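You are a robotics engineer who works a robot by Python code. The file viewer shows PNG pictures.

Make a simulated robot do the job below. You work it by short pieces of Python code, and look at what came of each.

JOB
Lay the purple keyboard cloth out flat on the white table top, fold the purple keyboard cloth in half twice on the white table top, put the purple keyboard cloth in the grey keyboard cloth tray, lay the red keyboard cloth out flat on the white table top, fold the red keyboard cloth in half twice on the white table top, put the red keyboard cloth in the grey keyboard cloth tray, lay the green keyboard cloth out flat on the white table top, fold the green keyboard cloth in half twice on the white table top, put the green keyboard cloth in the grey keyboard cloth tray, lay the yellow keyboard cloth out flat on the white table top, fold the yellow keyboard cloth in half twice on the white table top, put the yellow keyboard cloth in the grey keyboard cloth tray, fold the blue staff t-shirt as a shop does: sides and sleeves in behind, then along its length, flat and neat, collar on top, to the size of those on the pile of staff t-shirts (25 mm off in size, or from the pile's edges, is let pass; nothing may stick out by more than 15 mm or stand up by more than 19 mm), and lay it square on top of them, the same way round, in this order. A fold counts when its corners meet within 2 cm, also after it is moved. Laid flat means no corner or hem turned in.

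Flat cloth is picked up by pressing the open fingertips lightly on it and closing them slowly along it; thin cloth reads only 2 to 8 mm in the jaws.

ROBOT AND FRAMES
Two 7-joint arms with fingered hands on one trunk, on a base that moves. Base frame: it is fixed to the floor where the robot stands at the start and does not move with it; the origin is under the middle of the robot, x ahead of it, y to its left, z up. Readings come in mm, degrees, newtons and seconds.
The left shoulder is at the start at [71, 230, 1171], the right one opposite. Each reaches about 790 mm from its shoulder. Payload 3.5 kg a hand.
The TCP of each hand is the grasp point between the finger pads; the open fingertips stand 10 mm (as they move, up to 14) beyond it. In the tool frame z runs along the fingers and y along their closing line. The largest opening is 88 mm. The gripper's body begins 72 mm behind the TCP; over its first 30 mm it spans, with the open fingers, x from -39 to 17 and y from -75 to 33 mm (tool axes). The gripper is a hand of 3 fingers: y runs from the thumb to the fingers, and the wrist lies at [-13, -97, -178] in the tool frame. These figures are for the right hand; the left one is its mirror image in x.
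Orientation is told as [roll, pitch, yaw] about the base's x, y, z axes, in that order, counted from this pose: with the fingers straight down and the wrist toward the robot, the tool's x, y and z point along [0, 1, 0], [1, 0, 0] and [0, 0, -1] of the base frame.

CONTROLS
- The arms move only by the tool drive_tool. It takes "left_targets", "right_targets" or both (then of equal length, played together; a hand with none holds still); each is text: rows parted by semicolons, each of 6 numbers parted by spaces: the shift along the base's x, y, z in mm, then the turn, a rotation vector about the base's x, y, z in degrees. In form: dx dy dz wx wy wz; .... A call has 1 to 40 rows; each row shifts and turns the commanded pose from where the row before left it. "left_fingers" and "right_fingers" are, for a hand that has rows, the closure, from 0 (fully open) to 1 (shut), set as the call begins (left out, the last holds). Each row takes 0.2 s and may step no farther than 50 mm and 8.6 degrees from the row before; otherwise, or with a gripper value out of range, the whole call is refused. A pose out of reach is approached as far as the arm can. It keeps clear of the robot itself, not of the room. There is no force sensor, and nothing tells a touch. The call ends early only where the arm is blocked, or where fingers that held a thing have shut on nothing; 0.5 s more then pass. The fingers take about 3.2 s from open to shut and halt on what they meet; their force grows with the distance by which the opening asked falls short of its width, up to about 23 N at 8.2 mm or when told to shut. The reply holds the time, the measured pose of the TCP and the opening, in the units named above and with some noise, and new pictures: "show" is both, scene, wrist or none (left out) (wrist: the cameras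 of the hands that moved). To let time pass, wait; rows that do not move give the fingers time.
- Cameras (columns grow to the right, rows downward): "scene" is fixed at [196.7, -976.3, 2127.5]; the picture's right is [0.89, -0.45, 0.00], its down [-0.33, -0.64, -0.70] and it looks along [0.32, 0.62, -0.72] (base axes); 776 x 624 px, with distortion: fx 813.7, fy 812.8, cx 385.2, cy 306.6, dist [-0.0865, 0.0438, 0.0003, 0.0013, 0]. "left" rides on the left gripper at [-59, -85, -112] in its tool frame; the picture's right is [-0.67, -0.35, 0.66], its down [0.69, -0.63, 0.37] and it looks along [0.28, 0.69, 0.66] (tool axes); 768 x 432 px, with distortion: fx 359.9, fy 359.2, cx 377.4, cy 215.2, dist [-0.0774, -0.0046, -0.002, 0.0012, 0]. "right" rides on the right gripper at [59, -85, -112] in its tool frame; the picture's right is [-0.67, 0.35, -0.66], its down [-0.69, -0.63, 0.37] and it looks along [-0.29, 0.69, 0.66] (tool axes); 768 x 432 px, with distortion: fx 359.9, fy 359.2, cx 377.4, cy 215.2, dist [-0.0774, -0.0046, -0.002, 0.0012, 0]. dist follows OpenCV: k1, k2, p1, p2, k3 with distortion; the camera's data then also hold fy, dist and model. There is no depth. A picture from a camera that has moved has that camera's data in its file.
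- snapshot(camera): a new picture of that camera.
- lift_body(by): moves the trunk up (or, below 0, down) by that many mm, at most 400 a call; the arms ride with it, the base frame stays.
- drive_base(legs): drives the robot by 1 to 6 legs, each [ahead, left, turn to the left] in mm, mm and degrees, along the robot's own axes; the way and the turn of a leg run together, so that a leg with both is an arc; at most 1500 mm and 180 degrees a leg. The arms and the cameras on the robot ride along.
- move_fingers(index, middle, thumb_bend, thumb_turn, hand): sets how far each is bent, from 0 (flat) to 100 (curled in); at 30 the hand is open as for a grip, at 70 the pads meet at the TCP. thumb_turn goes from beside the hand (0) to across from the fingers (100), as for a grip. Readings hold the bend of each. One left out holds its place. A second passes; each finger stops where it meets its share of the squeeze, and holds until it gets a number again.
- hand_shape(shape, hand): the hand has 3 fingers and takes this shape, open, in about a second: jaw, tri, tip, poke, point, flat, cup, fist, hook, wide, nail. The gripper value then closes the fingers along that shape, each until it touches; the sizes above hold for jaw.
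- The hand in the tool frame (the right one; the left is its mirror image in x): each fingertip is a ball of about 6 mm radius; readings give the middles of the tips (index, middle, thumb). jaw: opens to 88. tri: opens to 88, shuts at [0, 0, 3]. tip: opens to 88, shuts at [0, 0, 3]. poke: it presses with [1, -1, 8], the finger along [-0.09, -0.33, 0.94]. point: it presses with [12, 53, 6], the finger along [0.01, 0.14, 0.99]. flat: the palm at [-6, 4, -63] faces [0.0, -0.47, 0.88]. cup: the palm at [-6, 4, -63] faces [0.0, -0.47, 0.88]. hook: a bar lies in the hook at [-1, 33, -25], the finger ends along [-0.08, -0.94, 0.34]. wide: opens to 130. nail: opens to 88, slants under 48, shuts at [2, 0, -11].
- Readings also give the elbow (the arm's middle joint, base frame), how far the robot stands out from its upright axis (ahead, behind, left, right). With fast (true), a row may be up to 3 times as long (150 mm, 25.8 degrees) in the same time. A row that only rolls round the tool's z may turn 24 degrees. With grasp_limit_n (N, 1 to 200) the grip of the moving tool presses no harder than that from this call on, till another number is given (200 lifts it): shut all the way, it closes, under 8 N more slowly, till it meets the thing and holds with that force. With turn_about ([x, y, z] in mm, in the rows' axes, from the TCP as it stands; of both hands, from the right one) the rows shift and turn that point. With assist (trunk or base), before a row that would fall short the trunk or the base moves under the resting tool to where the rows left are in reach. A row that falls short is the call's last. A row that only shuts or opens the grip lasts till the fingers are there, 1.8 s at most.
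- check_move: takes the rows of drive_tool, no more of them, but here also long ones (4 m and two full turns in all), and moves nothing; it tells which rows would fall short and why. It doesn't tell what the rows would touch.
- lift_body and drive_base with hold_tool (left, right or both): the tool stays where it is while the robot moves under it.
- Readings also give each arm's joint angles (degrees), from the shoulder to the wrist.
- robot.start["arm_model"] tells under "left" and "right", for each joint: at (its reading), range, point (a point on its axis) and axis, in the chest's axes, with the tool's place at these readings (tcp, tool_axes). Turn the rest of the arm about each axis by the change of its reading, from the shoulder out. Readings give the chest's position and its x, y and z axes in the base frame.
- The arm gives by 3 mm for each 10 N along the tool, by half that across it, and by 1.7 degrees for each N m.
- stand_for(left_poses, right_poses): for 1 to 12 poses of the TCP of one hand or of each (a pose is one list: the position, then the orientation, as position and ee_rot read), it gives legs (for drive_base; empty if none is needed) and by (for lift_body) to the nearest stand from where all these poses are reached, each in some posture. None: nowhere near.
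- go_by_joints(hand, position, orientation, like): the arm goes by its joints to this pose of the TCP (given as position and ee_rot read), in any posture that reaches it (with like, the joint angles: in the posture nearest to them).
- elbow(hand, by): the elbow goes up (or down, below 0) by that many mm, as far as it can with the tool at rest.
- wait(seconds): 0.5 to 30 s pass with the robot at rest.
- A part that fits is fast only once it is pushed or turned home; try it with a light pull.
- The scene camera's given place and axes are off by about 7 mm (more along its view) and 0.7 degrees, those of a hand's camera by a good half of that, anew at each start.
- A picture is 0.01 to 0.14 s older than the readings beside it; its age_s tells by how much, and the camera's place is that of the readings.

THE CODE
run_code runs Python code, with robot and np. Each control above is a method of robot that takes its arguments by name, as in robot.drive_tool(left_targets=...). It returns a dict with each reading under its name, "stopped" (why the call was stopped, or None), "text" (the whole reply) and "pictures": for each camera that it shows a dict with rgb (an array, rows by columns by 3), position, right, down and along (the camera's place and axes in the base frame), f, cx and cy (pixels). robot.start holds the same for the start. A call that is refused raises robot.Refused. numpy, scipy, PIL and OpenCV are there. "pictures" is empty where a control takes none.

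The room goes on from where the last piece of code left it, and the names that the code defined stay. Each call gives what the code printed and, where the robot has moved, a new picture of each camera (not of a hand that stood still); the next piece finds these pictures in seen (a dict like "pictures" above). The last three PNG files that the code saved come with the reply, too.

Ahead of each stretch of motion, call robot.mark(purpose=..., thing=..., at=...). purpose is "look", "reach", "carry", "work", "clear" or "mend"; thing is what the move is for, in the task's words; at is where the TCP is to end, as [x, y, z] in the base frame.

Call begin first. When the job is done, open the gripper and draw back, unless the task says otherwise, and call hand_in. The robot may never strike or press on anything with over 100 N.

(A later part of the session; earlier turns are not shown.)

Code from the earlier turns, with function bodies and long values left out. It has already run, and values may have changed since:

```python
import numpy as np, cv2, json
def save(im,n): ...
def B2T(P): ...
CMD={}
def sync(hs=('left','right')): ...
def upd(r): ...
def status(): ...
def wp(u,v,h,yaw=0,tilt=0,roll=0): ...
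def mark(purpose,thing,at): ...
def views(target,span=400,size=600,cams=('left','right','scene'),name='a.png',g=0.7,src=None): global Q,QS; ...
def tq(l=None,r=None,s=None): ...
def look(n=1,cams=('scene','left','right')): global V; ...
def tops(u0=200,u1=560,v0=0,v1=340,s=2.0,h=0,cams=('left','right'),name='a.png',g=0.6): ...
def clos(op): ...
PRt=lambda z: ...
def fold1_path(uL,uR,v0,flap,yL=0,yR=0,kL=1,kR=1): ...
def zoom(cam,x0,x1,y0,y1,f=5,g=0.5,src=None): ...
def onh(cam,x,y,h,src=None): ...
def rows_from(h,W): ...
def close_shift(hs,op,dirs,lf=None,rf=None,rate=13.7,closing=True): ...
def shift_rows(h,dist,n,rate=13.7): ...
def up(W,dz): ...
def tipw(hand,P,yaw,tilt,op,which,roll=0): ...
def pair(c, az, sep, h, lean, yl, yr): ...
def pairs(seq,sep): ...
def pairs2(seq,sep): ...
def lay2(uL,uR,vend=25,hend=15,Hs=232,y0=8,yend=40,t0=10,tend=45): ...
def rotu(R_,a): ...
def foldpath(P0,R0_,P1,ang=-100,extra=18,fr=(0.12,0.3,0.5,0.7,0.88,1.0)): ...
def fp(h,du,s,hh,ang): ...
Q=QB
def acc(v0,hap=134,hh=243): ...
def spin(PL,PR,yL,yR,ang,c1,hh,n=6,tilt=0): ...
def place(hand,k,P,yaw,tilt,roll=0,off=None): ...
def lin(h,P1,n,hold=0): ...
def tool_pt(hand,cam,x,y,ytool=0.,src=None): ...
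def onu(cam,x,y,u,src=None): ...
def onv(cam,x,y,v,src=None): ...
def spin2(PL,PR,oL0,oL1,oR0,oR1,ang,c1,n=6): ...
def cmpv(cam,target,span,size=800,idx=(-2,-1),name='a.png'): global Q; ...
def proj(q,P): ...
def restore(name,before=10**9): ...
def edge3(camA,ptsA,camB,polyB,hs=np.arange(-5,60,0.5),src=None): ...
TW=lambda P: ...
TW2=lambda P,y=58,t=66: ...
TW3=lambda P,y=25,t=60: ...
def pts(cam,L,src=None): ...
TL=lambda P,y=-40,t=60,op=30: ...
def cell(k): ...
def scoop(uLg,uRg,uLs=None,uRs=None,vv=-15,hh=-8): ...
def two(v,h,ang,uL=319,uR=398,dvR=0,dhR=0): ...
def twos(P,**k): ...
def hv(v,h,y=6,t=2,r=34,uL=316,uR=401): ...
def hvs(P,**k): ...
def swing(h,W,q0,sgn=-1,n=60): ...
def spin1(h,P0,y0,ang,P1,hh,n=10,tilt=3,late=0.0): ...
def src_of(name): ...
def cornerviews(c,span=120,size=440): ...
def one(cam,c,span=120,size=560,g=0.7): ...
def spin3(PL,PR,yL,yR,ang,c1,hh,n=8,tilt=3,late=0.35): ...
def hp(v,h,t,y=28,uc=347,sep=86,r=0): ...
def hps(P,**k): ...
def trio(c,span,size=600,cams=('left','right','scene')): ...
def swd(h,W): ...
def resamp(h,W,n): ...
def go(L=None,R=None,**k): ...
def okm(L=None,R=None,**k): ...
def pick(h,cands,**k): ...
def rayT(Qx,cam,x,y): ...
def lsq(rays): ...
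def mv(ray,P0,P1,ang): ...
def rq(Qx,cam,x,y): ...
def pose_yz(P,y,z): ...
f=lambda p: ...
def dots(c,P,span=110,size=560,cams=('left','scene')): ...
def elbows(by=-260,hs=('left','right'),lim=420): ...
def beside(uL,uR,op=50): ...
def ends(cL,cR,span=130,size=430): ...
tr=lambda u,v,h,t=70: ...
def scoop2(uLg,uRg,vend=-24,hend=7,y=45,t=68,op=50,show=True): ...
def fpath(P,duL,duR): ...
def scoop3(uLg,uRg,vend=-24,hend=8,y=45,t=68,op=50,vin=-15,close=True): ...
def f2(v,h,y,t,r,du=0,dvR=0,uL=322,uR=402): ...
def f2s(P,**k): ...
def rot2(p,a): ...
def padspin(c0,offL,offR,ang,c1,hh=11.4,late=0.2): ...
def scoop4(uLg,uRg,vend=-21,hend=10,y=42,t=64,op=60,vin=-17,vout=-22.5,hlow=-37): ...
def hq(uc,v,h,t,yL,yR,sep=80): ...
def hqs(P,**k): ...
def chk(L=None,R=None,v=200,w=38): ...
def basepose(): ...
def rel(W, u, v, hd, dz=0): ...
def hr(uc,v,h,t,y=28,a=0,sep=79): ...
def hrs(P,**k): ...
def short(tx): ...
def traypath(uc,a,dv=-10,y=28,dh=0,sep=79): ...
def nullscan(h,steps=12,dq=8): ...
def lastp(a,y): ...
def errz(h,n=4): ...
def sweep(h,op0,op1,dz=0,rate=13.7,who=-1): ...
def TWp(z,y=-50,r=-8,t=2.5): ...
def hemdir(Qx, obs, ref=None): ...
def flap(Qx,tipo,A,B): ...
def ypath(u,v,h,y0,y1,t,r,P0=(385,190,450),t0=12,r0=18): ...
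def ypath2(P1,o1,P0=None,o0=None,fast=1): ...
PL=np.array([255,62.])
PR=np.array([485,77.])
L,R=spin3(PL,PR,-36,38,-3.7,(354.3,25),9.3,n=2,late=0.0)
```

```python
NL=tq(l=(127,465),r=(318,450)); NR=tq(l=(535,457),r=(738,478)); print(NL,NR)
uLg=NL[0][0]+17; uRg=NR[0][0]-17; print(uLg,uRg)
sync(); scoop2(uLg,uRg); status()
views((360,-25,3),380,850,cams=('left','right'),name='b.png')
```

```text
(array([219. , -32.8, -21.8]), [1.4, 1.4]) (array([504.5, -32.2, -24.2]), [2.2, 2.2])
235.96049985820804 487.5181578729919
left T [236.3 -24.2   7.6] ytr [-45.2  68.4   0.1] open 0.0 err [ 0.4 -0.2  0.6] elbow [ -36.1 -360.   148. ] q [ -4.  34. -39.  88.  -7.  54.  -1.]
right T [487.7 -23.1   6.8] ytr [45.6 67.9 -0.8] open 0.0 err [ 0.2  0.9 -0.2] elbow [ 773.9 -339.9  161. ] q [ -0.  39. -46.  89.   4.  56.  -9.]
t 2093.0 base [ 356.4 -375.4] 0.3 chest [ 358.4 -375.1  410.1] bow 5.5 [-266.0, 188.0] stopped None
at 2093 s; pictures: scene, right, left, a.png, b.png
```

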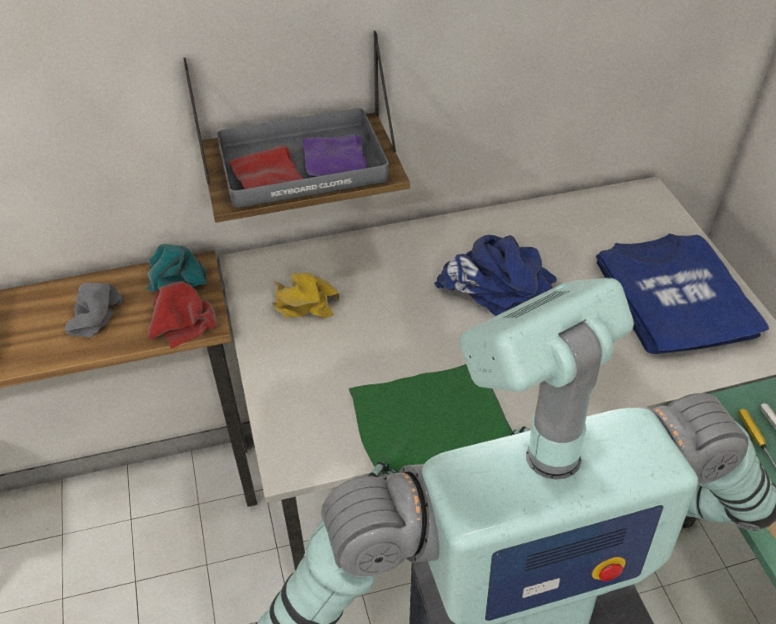

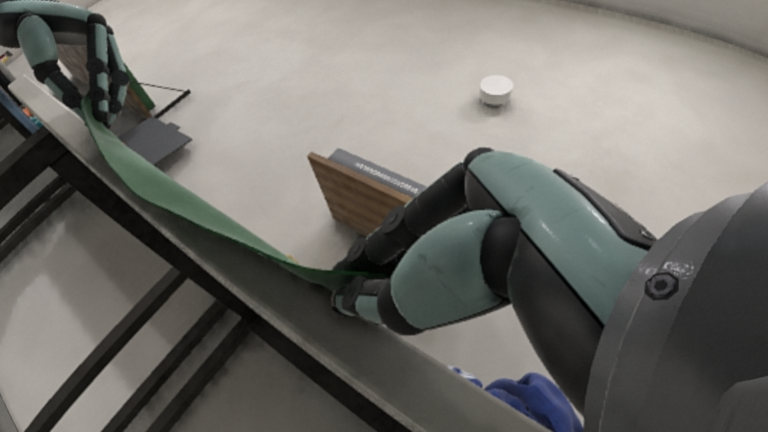

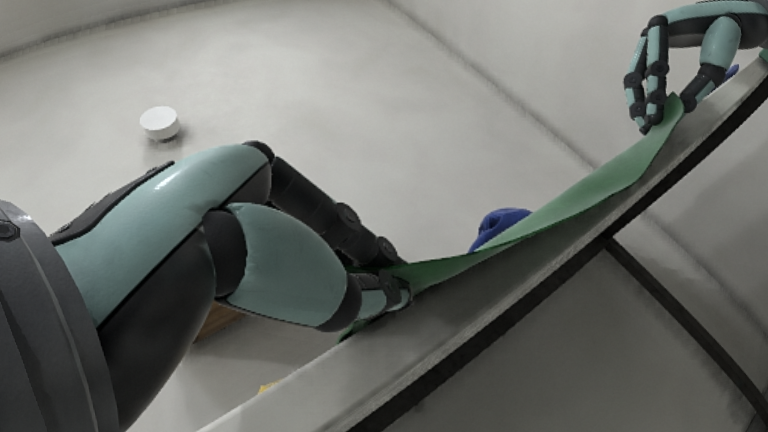

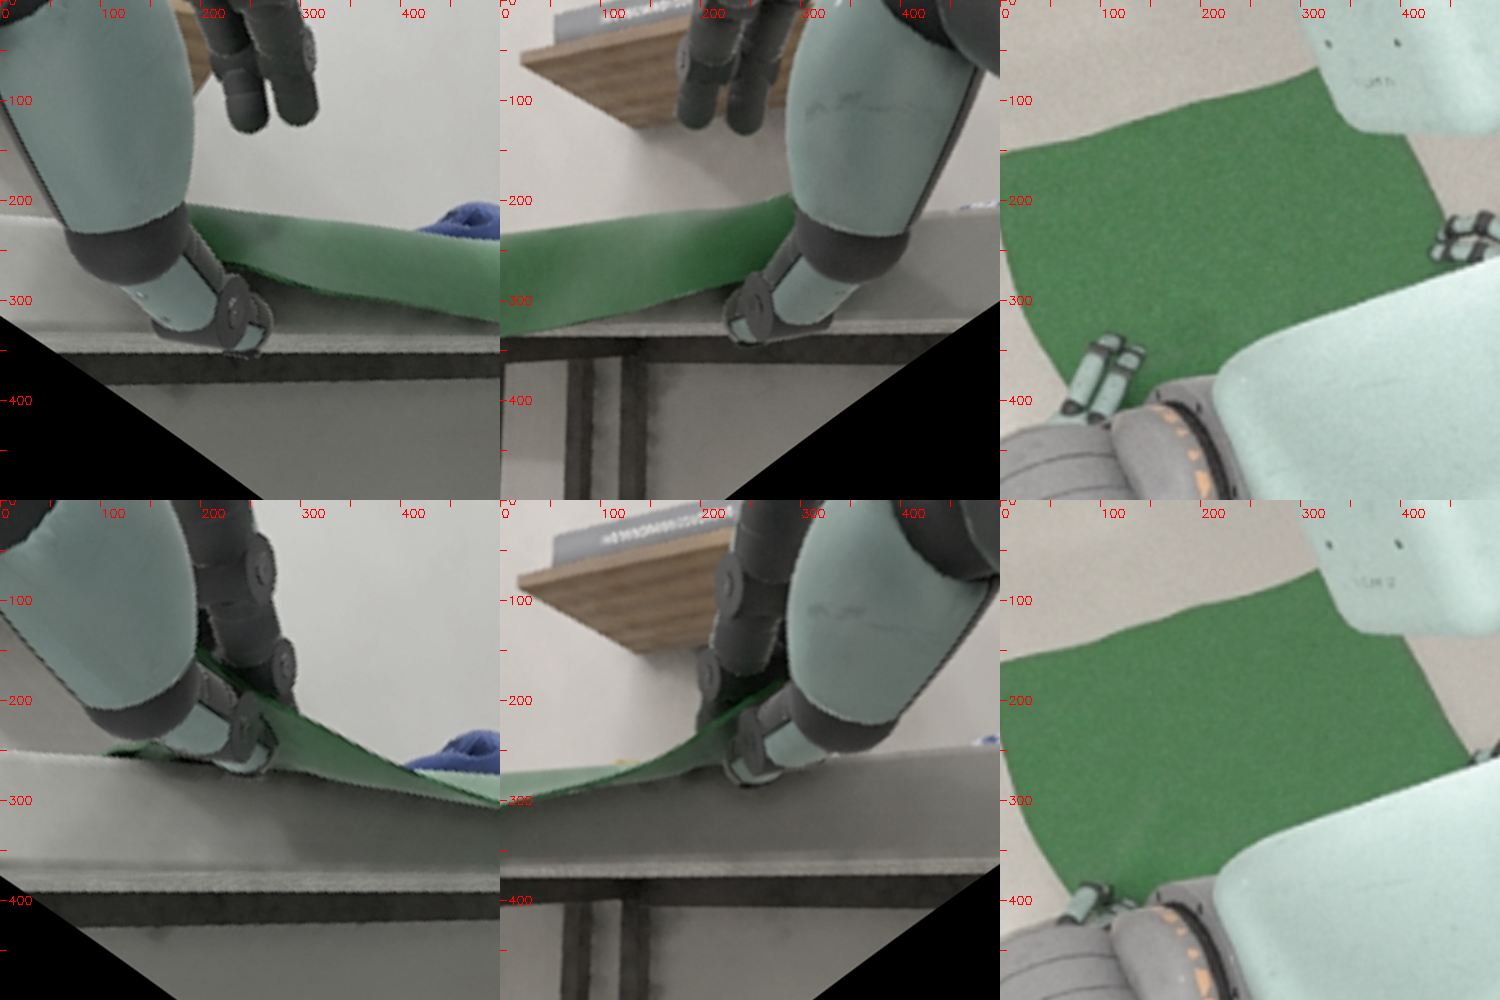

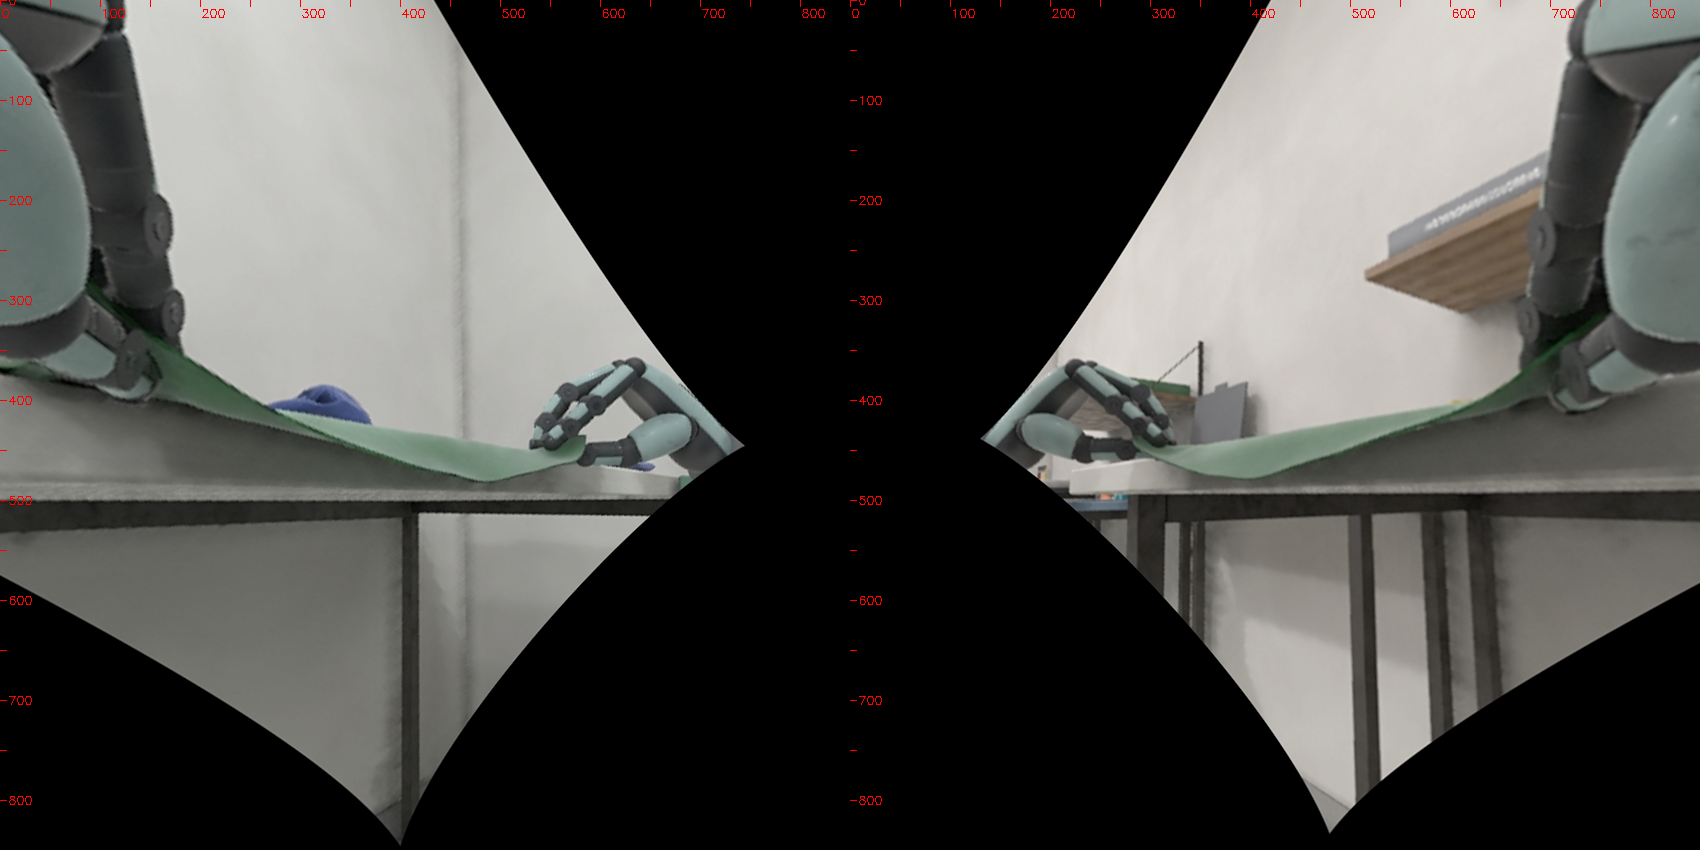

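```python
sync()
F0={'left':(B2T(CMD['left'][0]),wp(0,0,0,-40,60,0)[1]),'right':(B2T(CMD['right'][0]),wp(0,0,0,40,60,0)[1])}
mark('work','green keyboard cloth',(488,178,17))
L,R=fpath([(0.2,16,42,-8),(0.5,52,84,-28),(0.8,98,124,-50)],-6,-0.5)
go(L=L,R=R,v=130)
r=robot.drive_base(legs=[[85,0,0]],hold_tool='both'); upd(r); sync(); status()
L,R=fpath([(1,127,95,-68),(1,163,56,-85),(1,183,33,-98)],-6,-0.5)
if go(L=L,R=R,check=True):
    go(L=L,R=R,v=100); look(4); status()
    tops(170,540,30,260,1.6,1,cams=['left','right','scene'],name='a.png')
    views((225,190,12),130,600,cams=('left','right','scene'),name='b.png'); QL=dict(Q)
    views((495,190,12),130,600,cams=('left','right','scene'),name='c.png'); QR=dict(Q)
```

```text
left T [231.6  75.4 123.9] ytr [-19.7  15.3 -30.5] open 0.0 err [0. 0. 0.] elbow [-130.5 -196.8  243. ] q [ 10.  59. -33. 133.  49. -40.  58.]
right T [487.4  76.4 124.5] ytr [19.  15.5 31.1] open 0.0 err [0. 0. 0.] elbow [ 823.1 -223.4  207. ] q [  3.  51. -23. 133.  58. -47.  47.]
t 2098.2 base [ 354.8 -289.3] 0.3 chest [ 357.9 -288.   410.6] bow 5.5 [-267.0, 188.0] stopped None
8 rows: every row is in reach
left T [230.4 159.4  33.1] ytr [-21.7 -29.9 -47.3] open 0.0 err [0.  0.6 0.1] elbow [-62.3 -48.8 257. ] q [ 44.  48. -54.  83. 115. -64.  46.]
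right T [486.7 160.5  32.5] ytr [ 22.  -29.9  47.4] open 0.0 err [-0.6  0.7 -0.5] elbow [767.  -62.5 230. ] q [ 38.  43. -42.  82. 110. -74.  49.]
t 2100.6 base [ 354.8 -289.4] 0.3 chest [ 357.9 -285.8  410.6] bow 5.6 [-267.0, 188.0] stopped None
at 2101 s; pictures: scene, right, left, a.png, b.png, c.png
```

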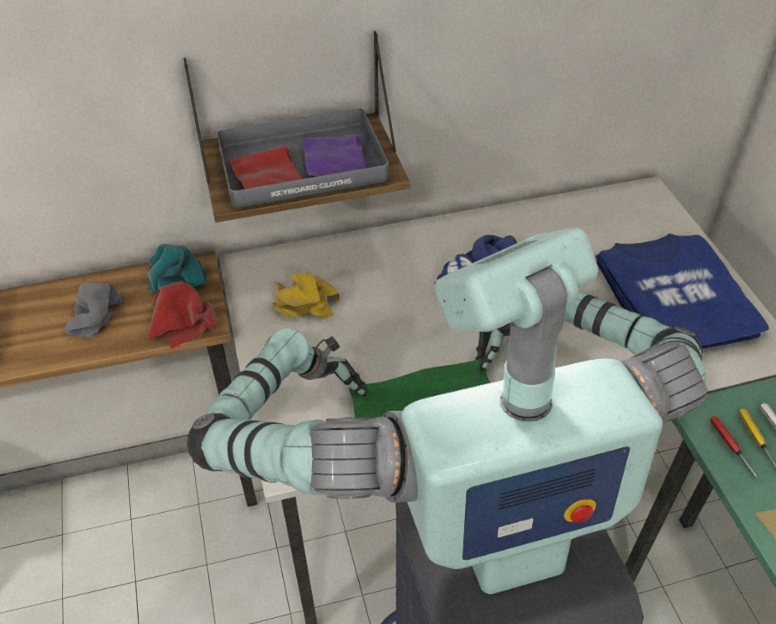

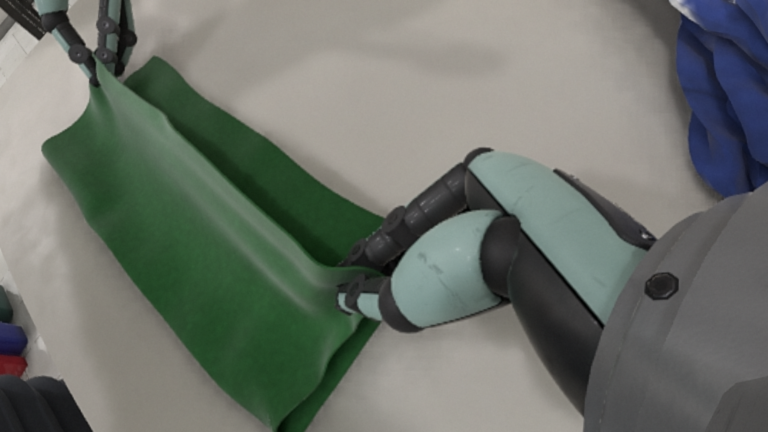

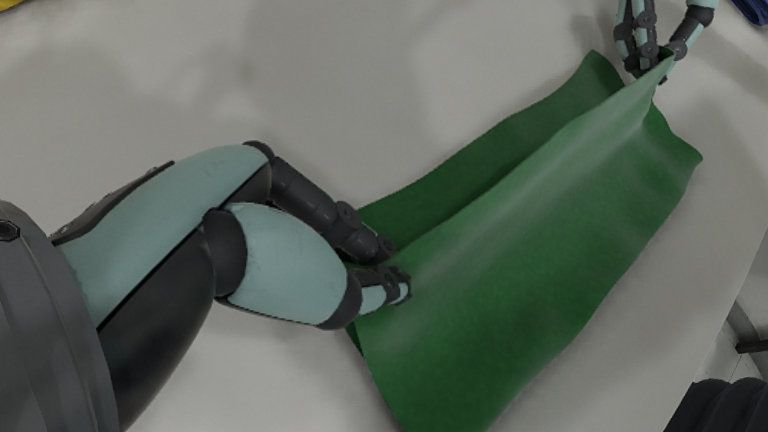

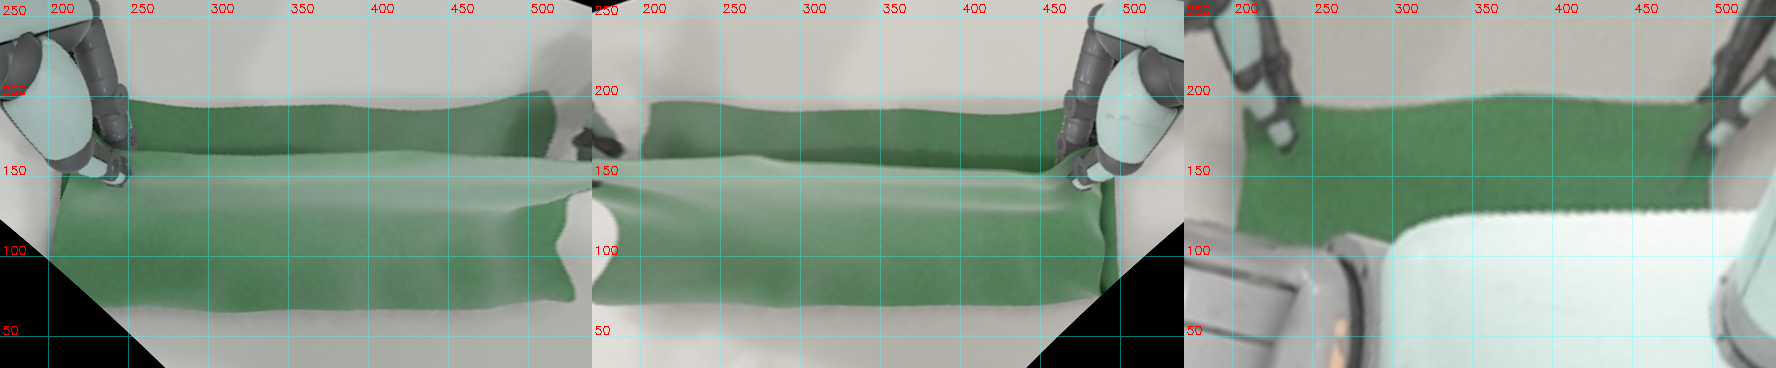

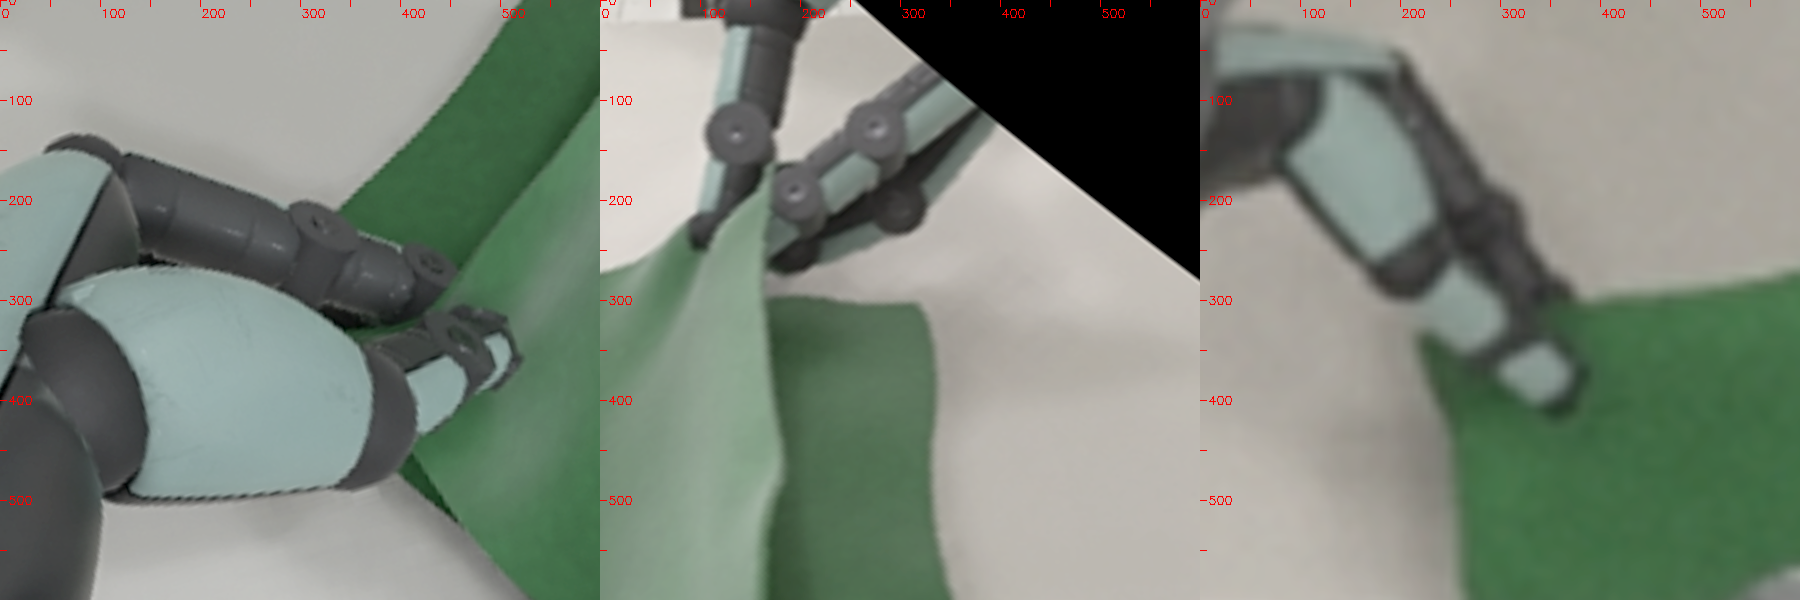

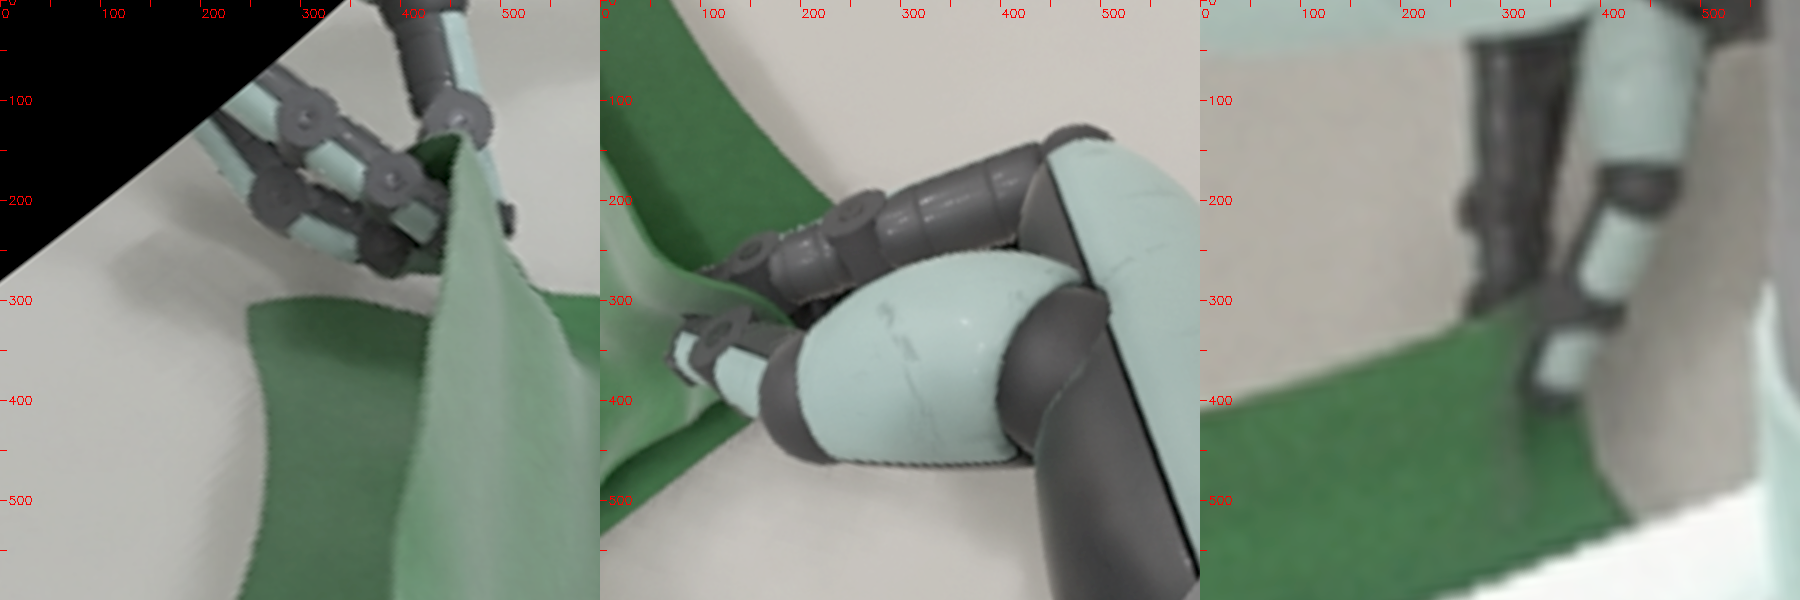

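```python
L=[wp(229.5,168,27,-5,-38,-32),wp(229,175,17,10,-45,-17)]; R=[wp(488.5,171,27,8,-38,34),wp(489,180,17,-4,-45,20)]
go(L=L,R=R,v=50,w=28); look(2); tops(170,540,30,260,2.4,3,cams=['left','right'],name='b.png')
mark('clear','green keyboard cloth',(530,195,70))
for h in('left','right'): upd(robot.move_fingers(index=70,middle=70,thumb_bend=46,hand=h))
sync()
go(L=[wp(213,180,19,6,-42,-10),wp(196,186,24,2,-38,-4),wp(189,186,60,-10,-25,0)],R=[wp(506,187,18,-4,-44,18),wp(524,193,20,-2,-42,16),wp(531,193,60,8,-25,5)],v=60)
mark('reach','green keyboard cloth',(452,140,10))
go(L=wp(235,150,75,-50,0,0),R=wp(480,150,75,-5,0,0),lf=clos(8),rf=clos(8),w=45); look(4); status()
tops(170,540,30,260,2.4,3,cams=['left','right'],name='a.png')
save(np.vstack([trio((218,195,4),100,560),trio((500,198,4),100,560)]),'c.png')
```

```text
left T [235.3 148.8  74.6] ytr [-49.9  -0.    0.4] open 8.1 err [ 0.3 -1.2 -0.4] elbow [-92.2 -42.8 315. ] q [ 52.  58. -67. 115.  65. -53.  38.]
right T [479.2 150.4  73.6] ytr [-5.  -0.2  0.2] open 6.8 err [-0.8  0.4 -1.4] elbow [759.7 -32.3 257. ] q [  47.   45.  -63.  120.   54. -106.  117.]
t 2109.3 base [ 354.8 -289.4] 0.3 chest [ 357.6 -285.8  411.4] bow 5.6 [-267.0, 188.0] stopped None
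at 2109 s; pictures: scene, right, left, b.png, a.png, c.png
```

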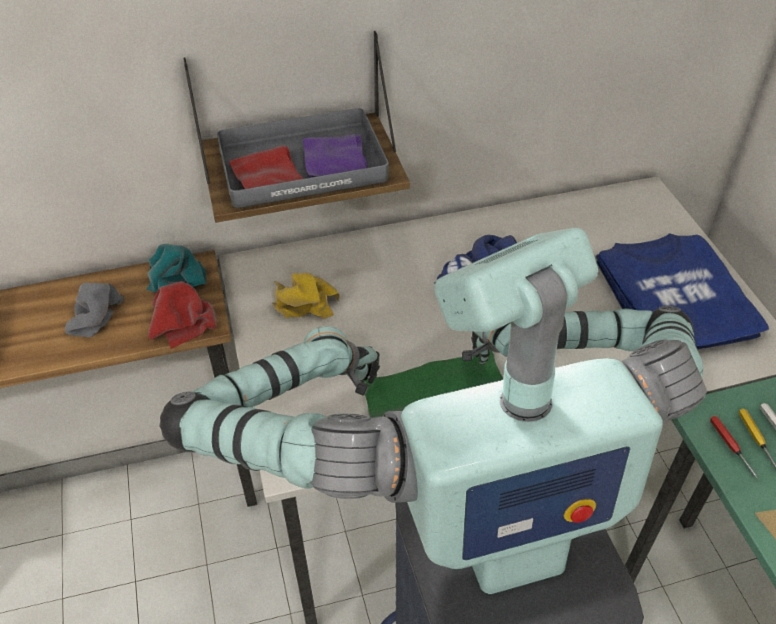

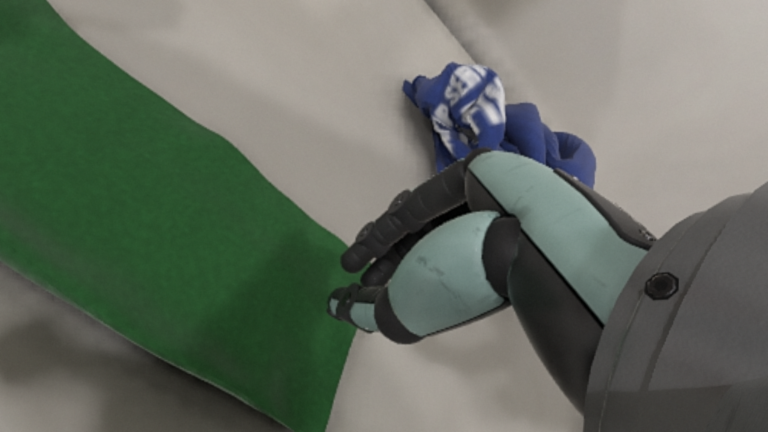

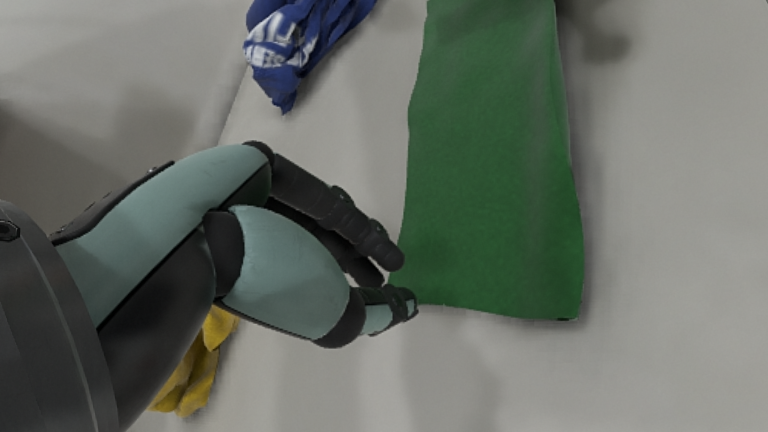

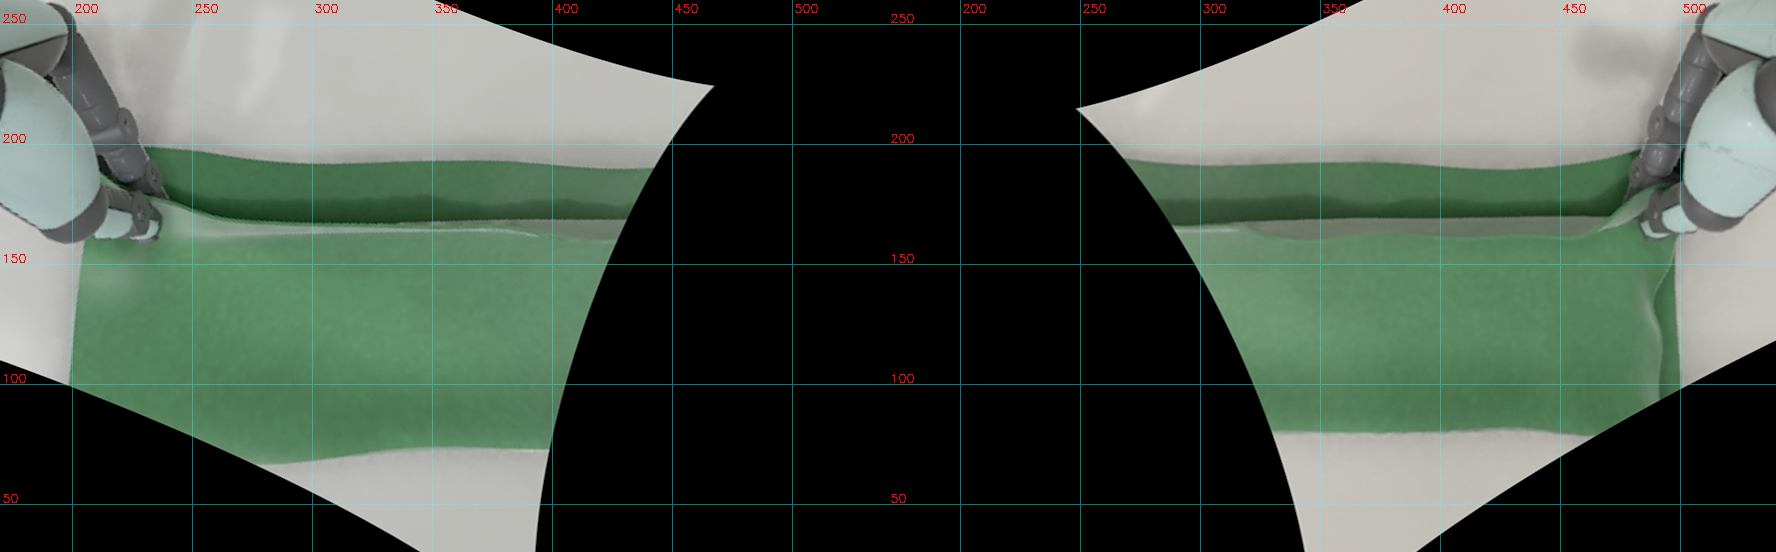

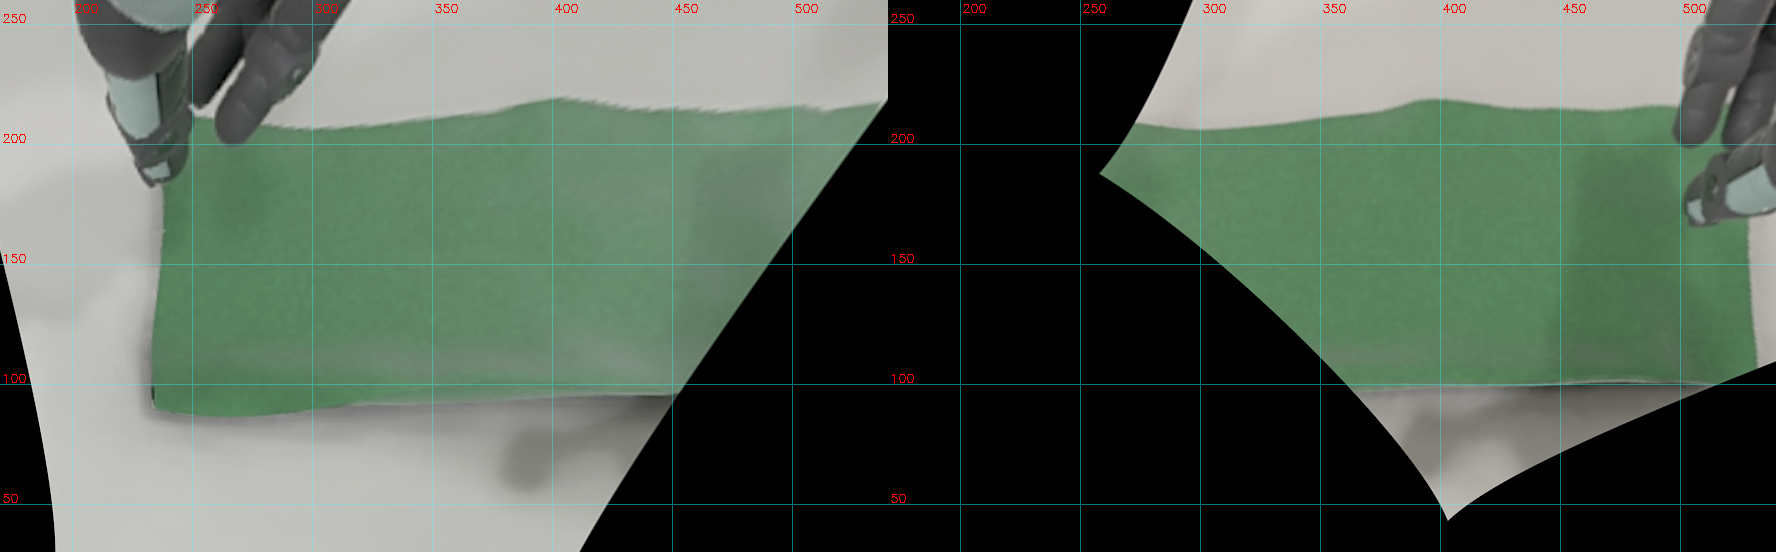

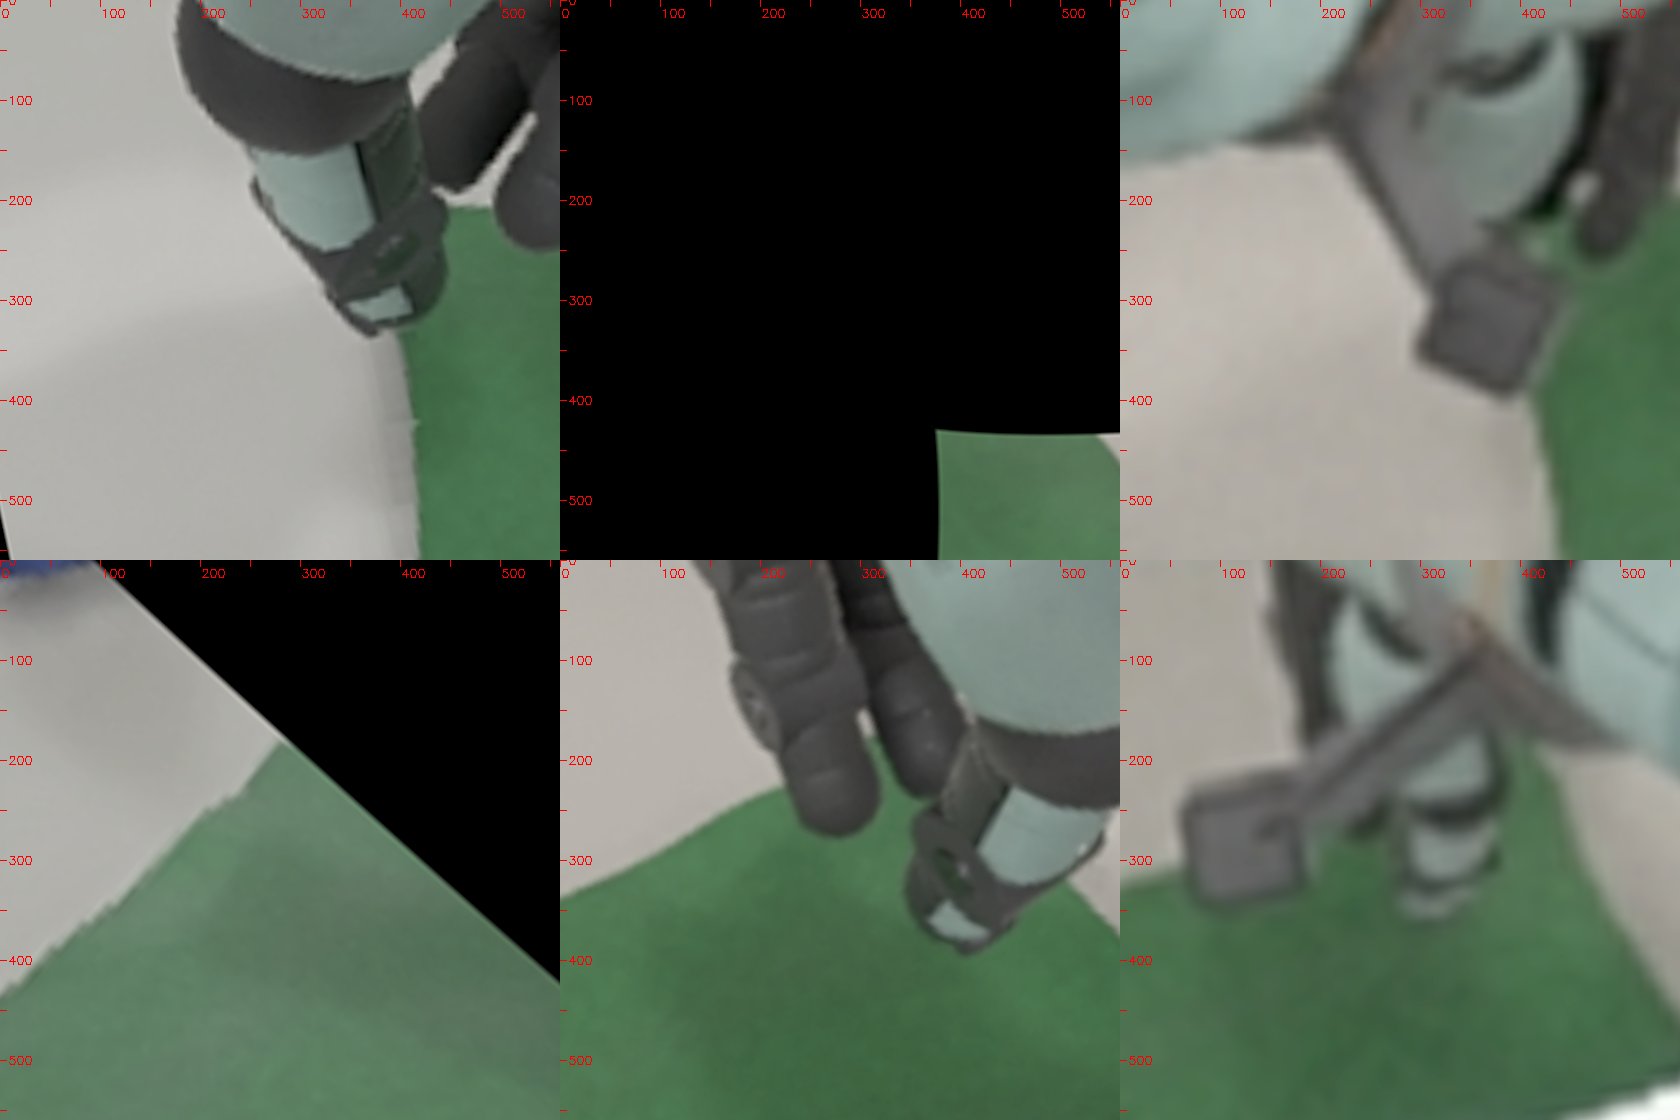

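```python
go(L=wp(272,160,70,-58,0,0),R=wp(512,166,70,-5,0,0),v=120,hold=1); look(4)
tops(200,570,50,280,2.4,3,cams=['left','right'],name='a.png')
save(np.vstack([trio((243,208,4),100,560),trio((530,215,4),100,560)]),'c.png')
```

```text
at 2110 s; pictures: scene, right, left, a.png, c.png
```

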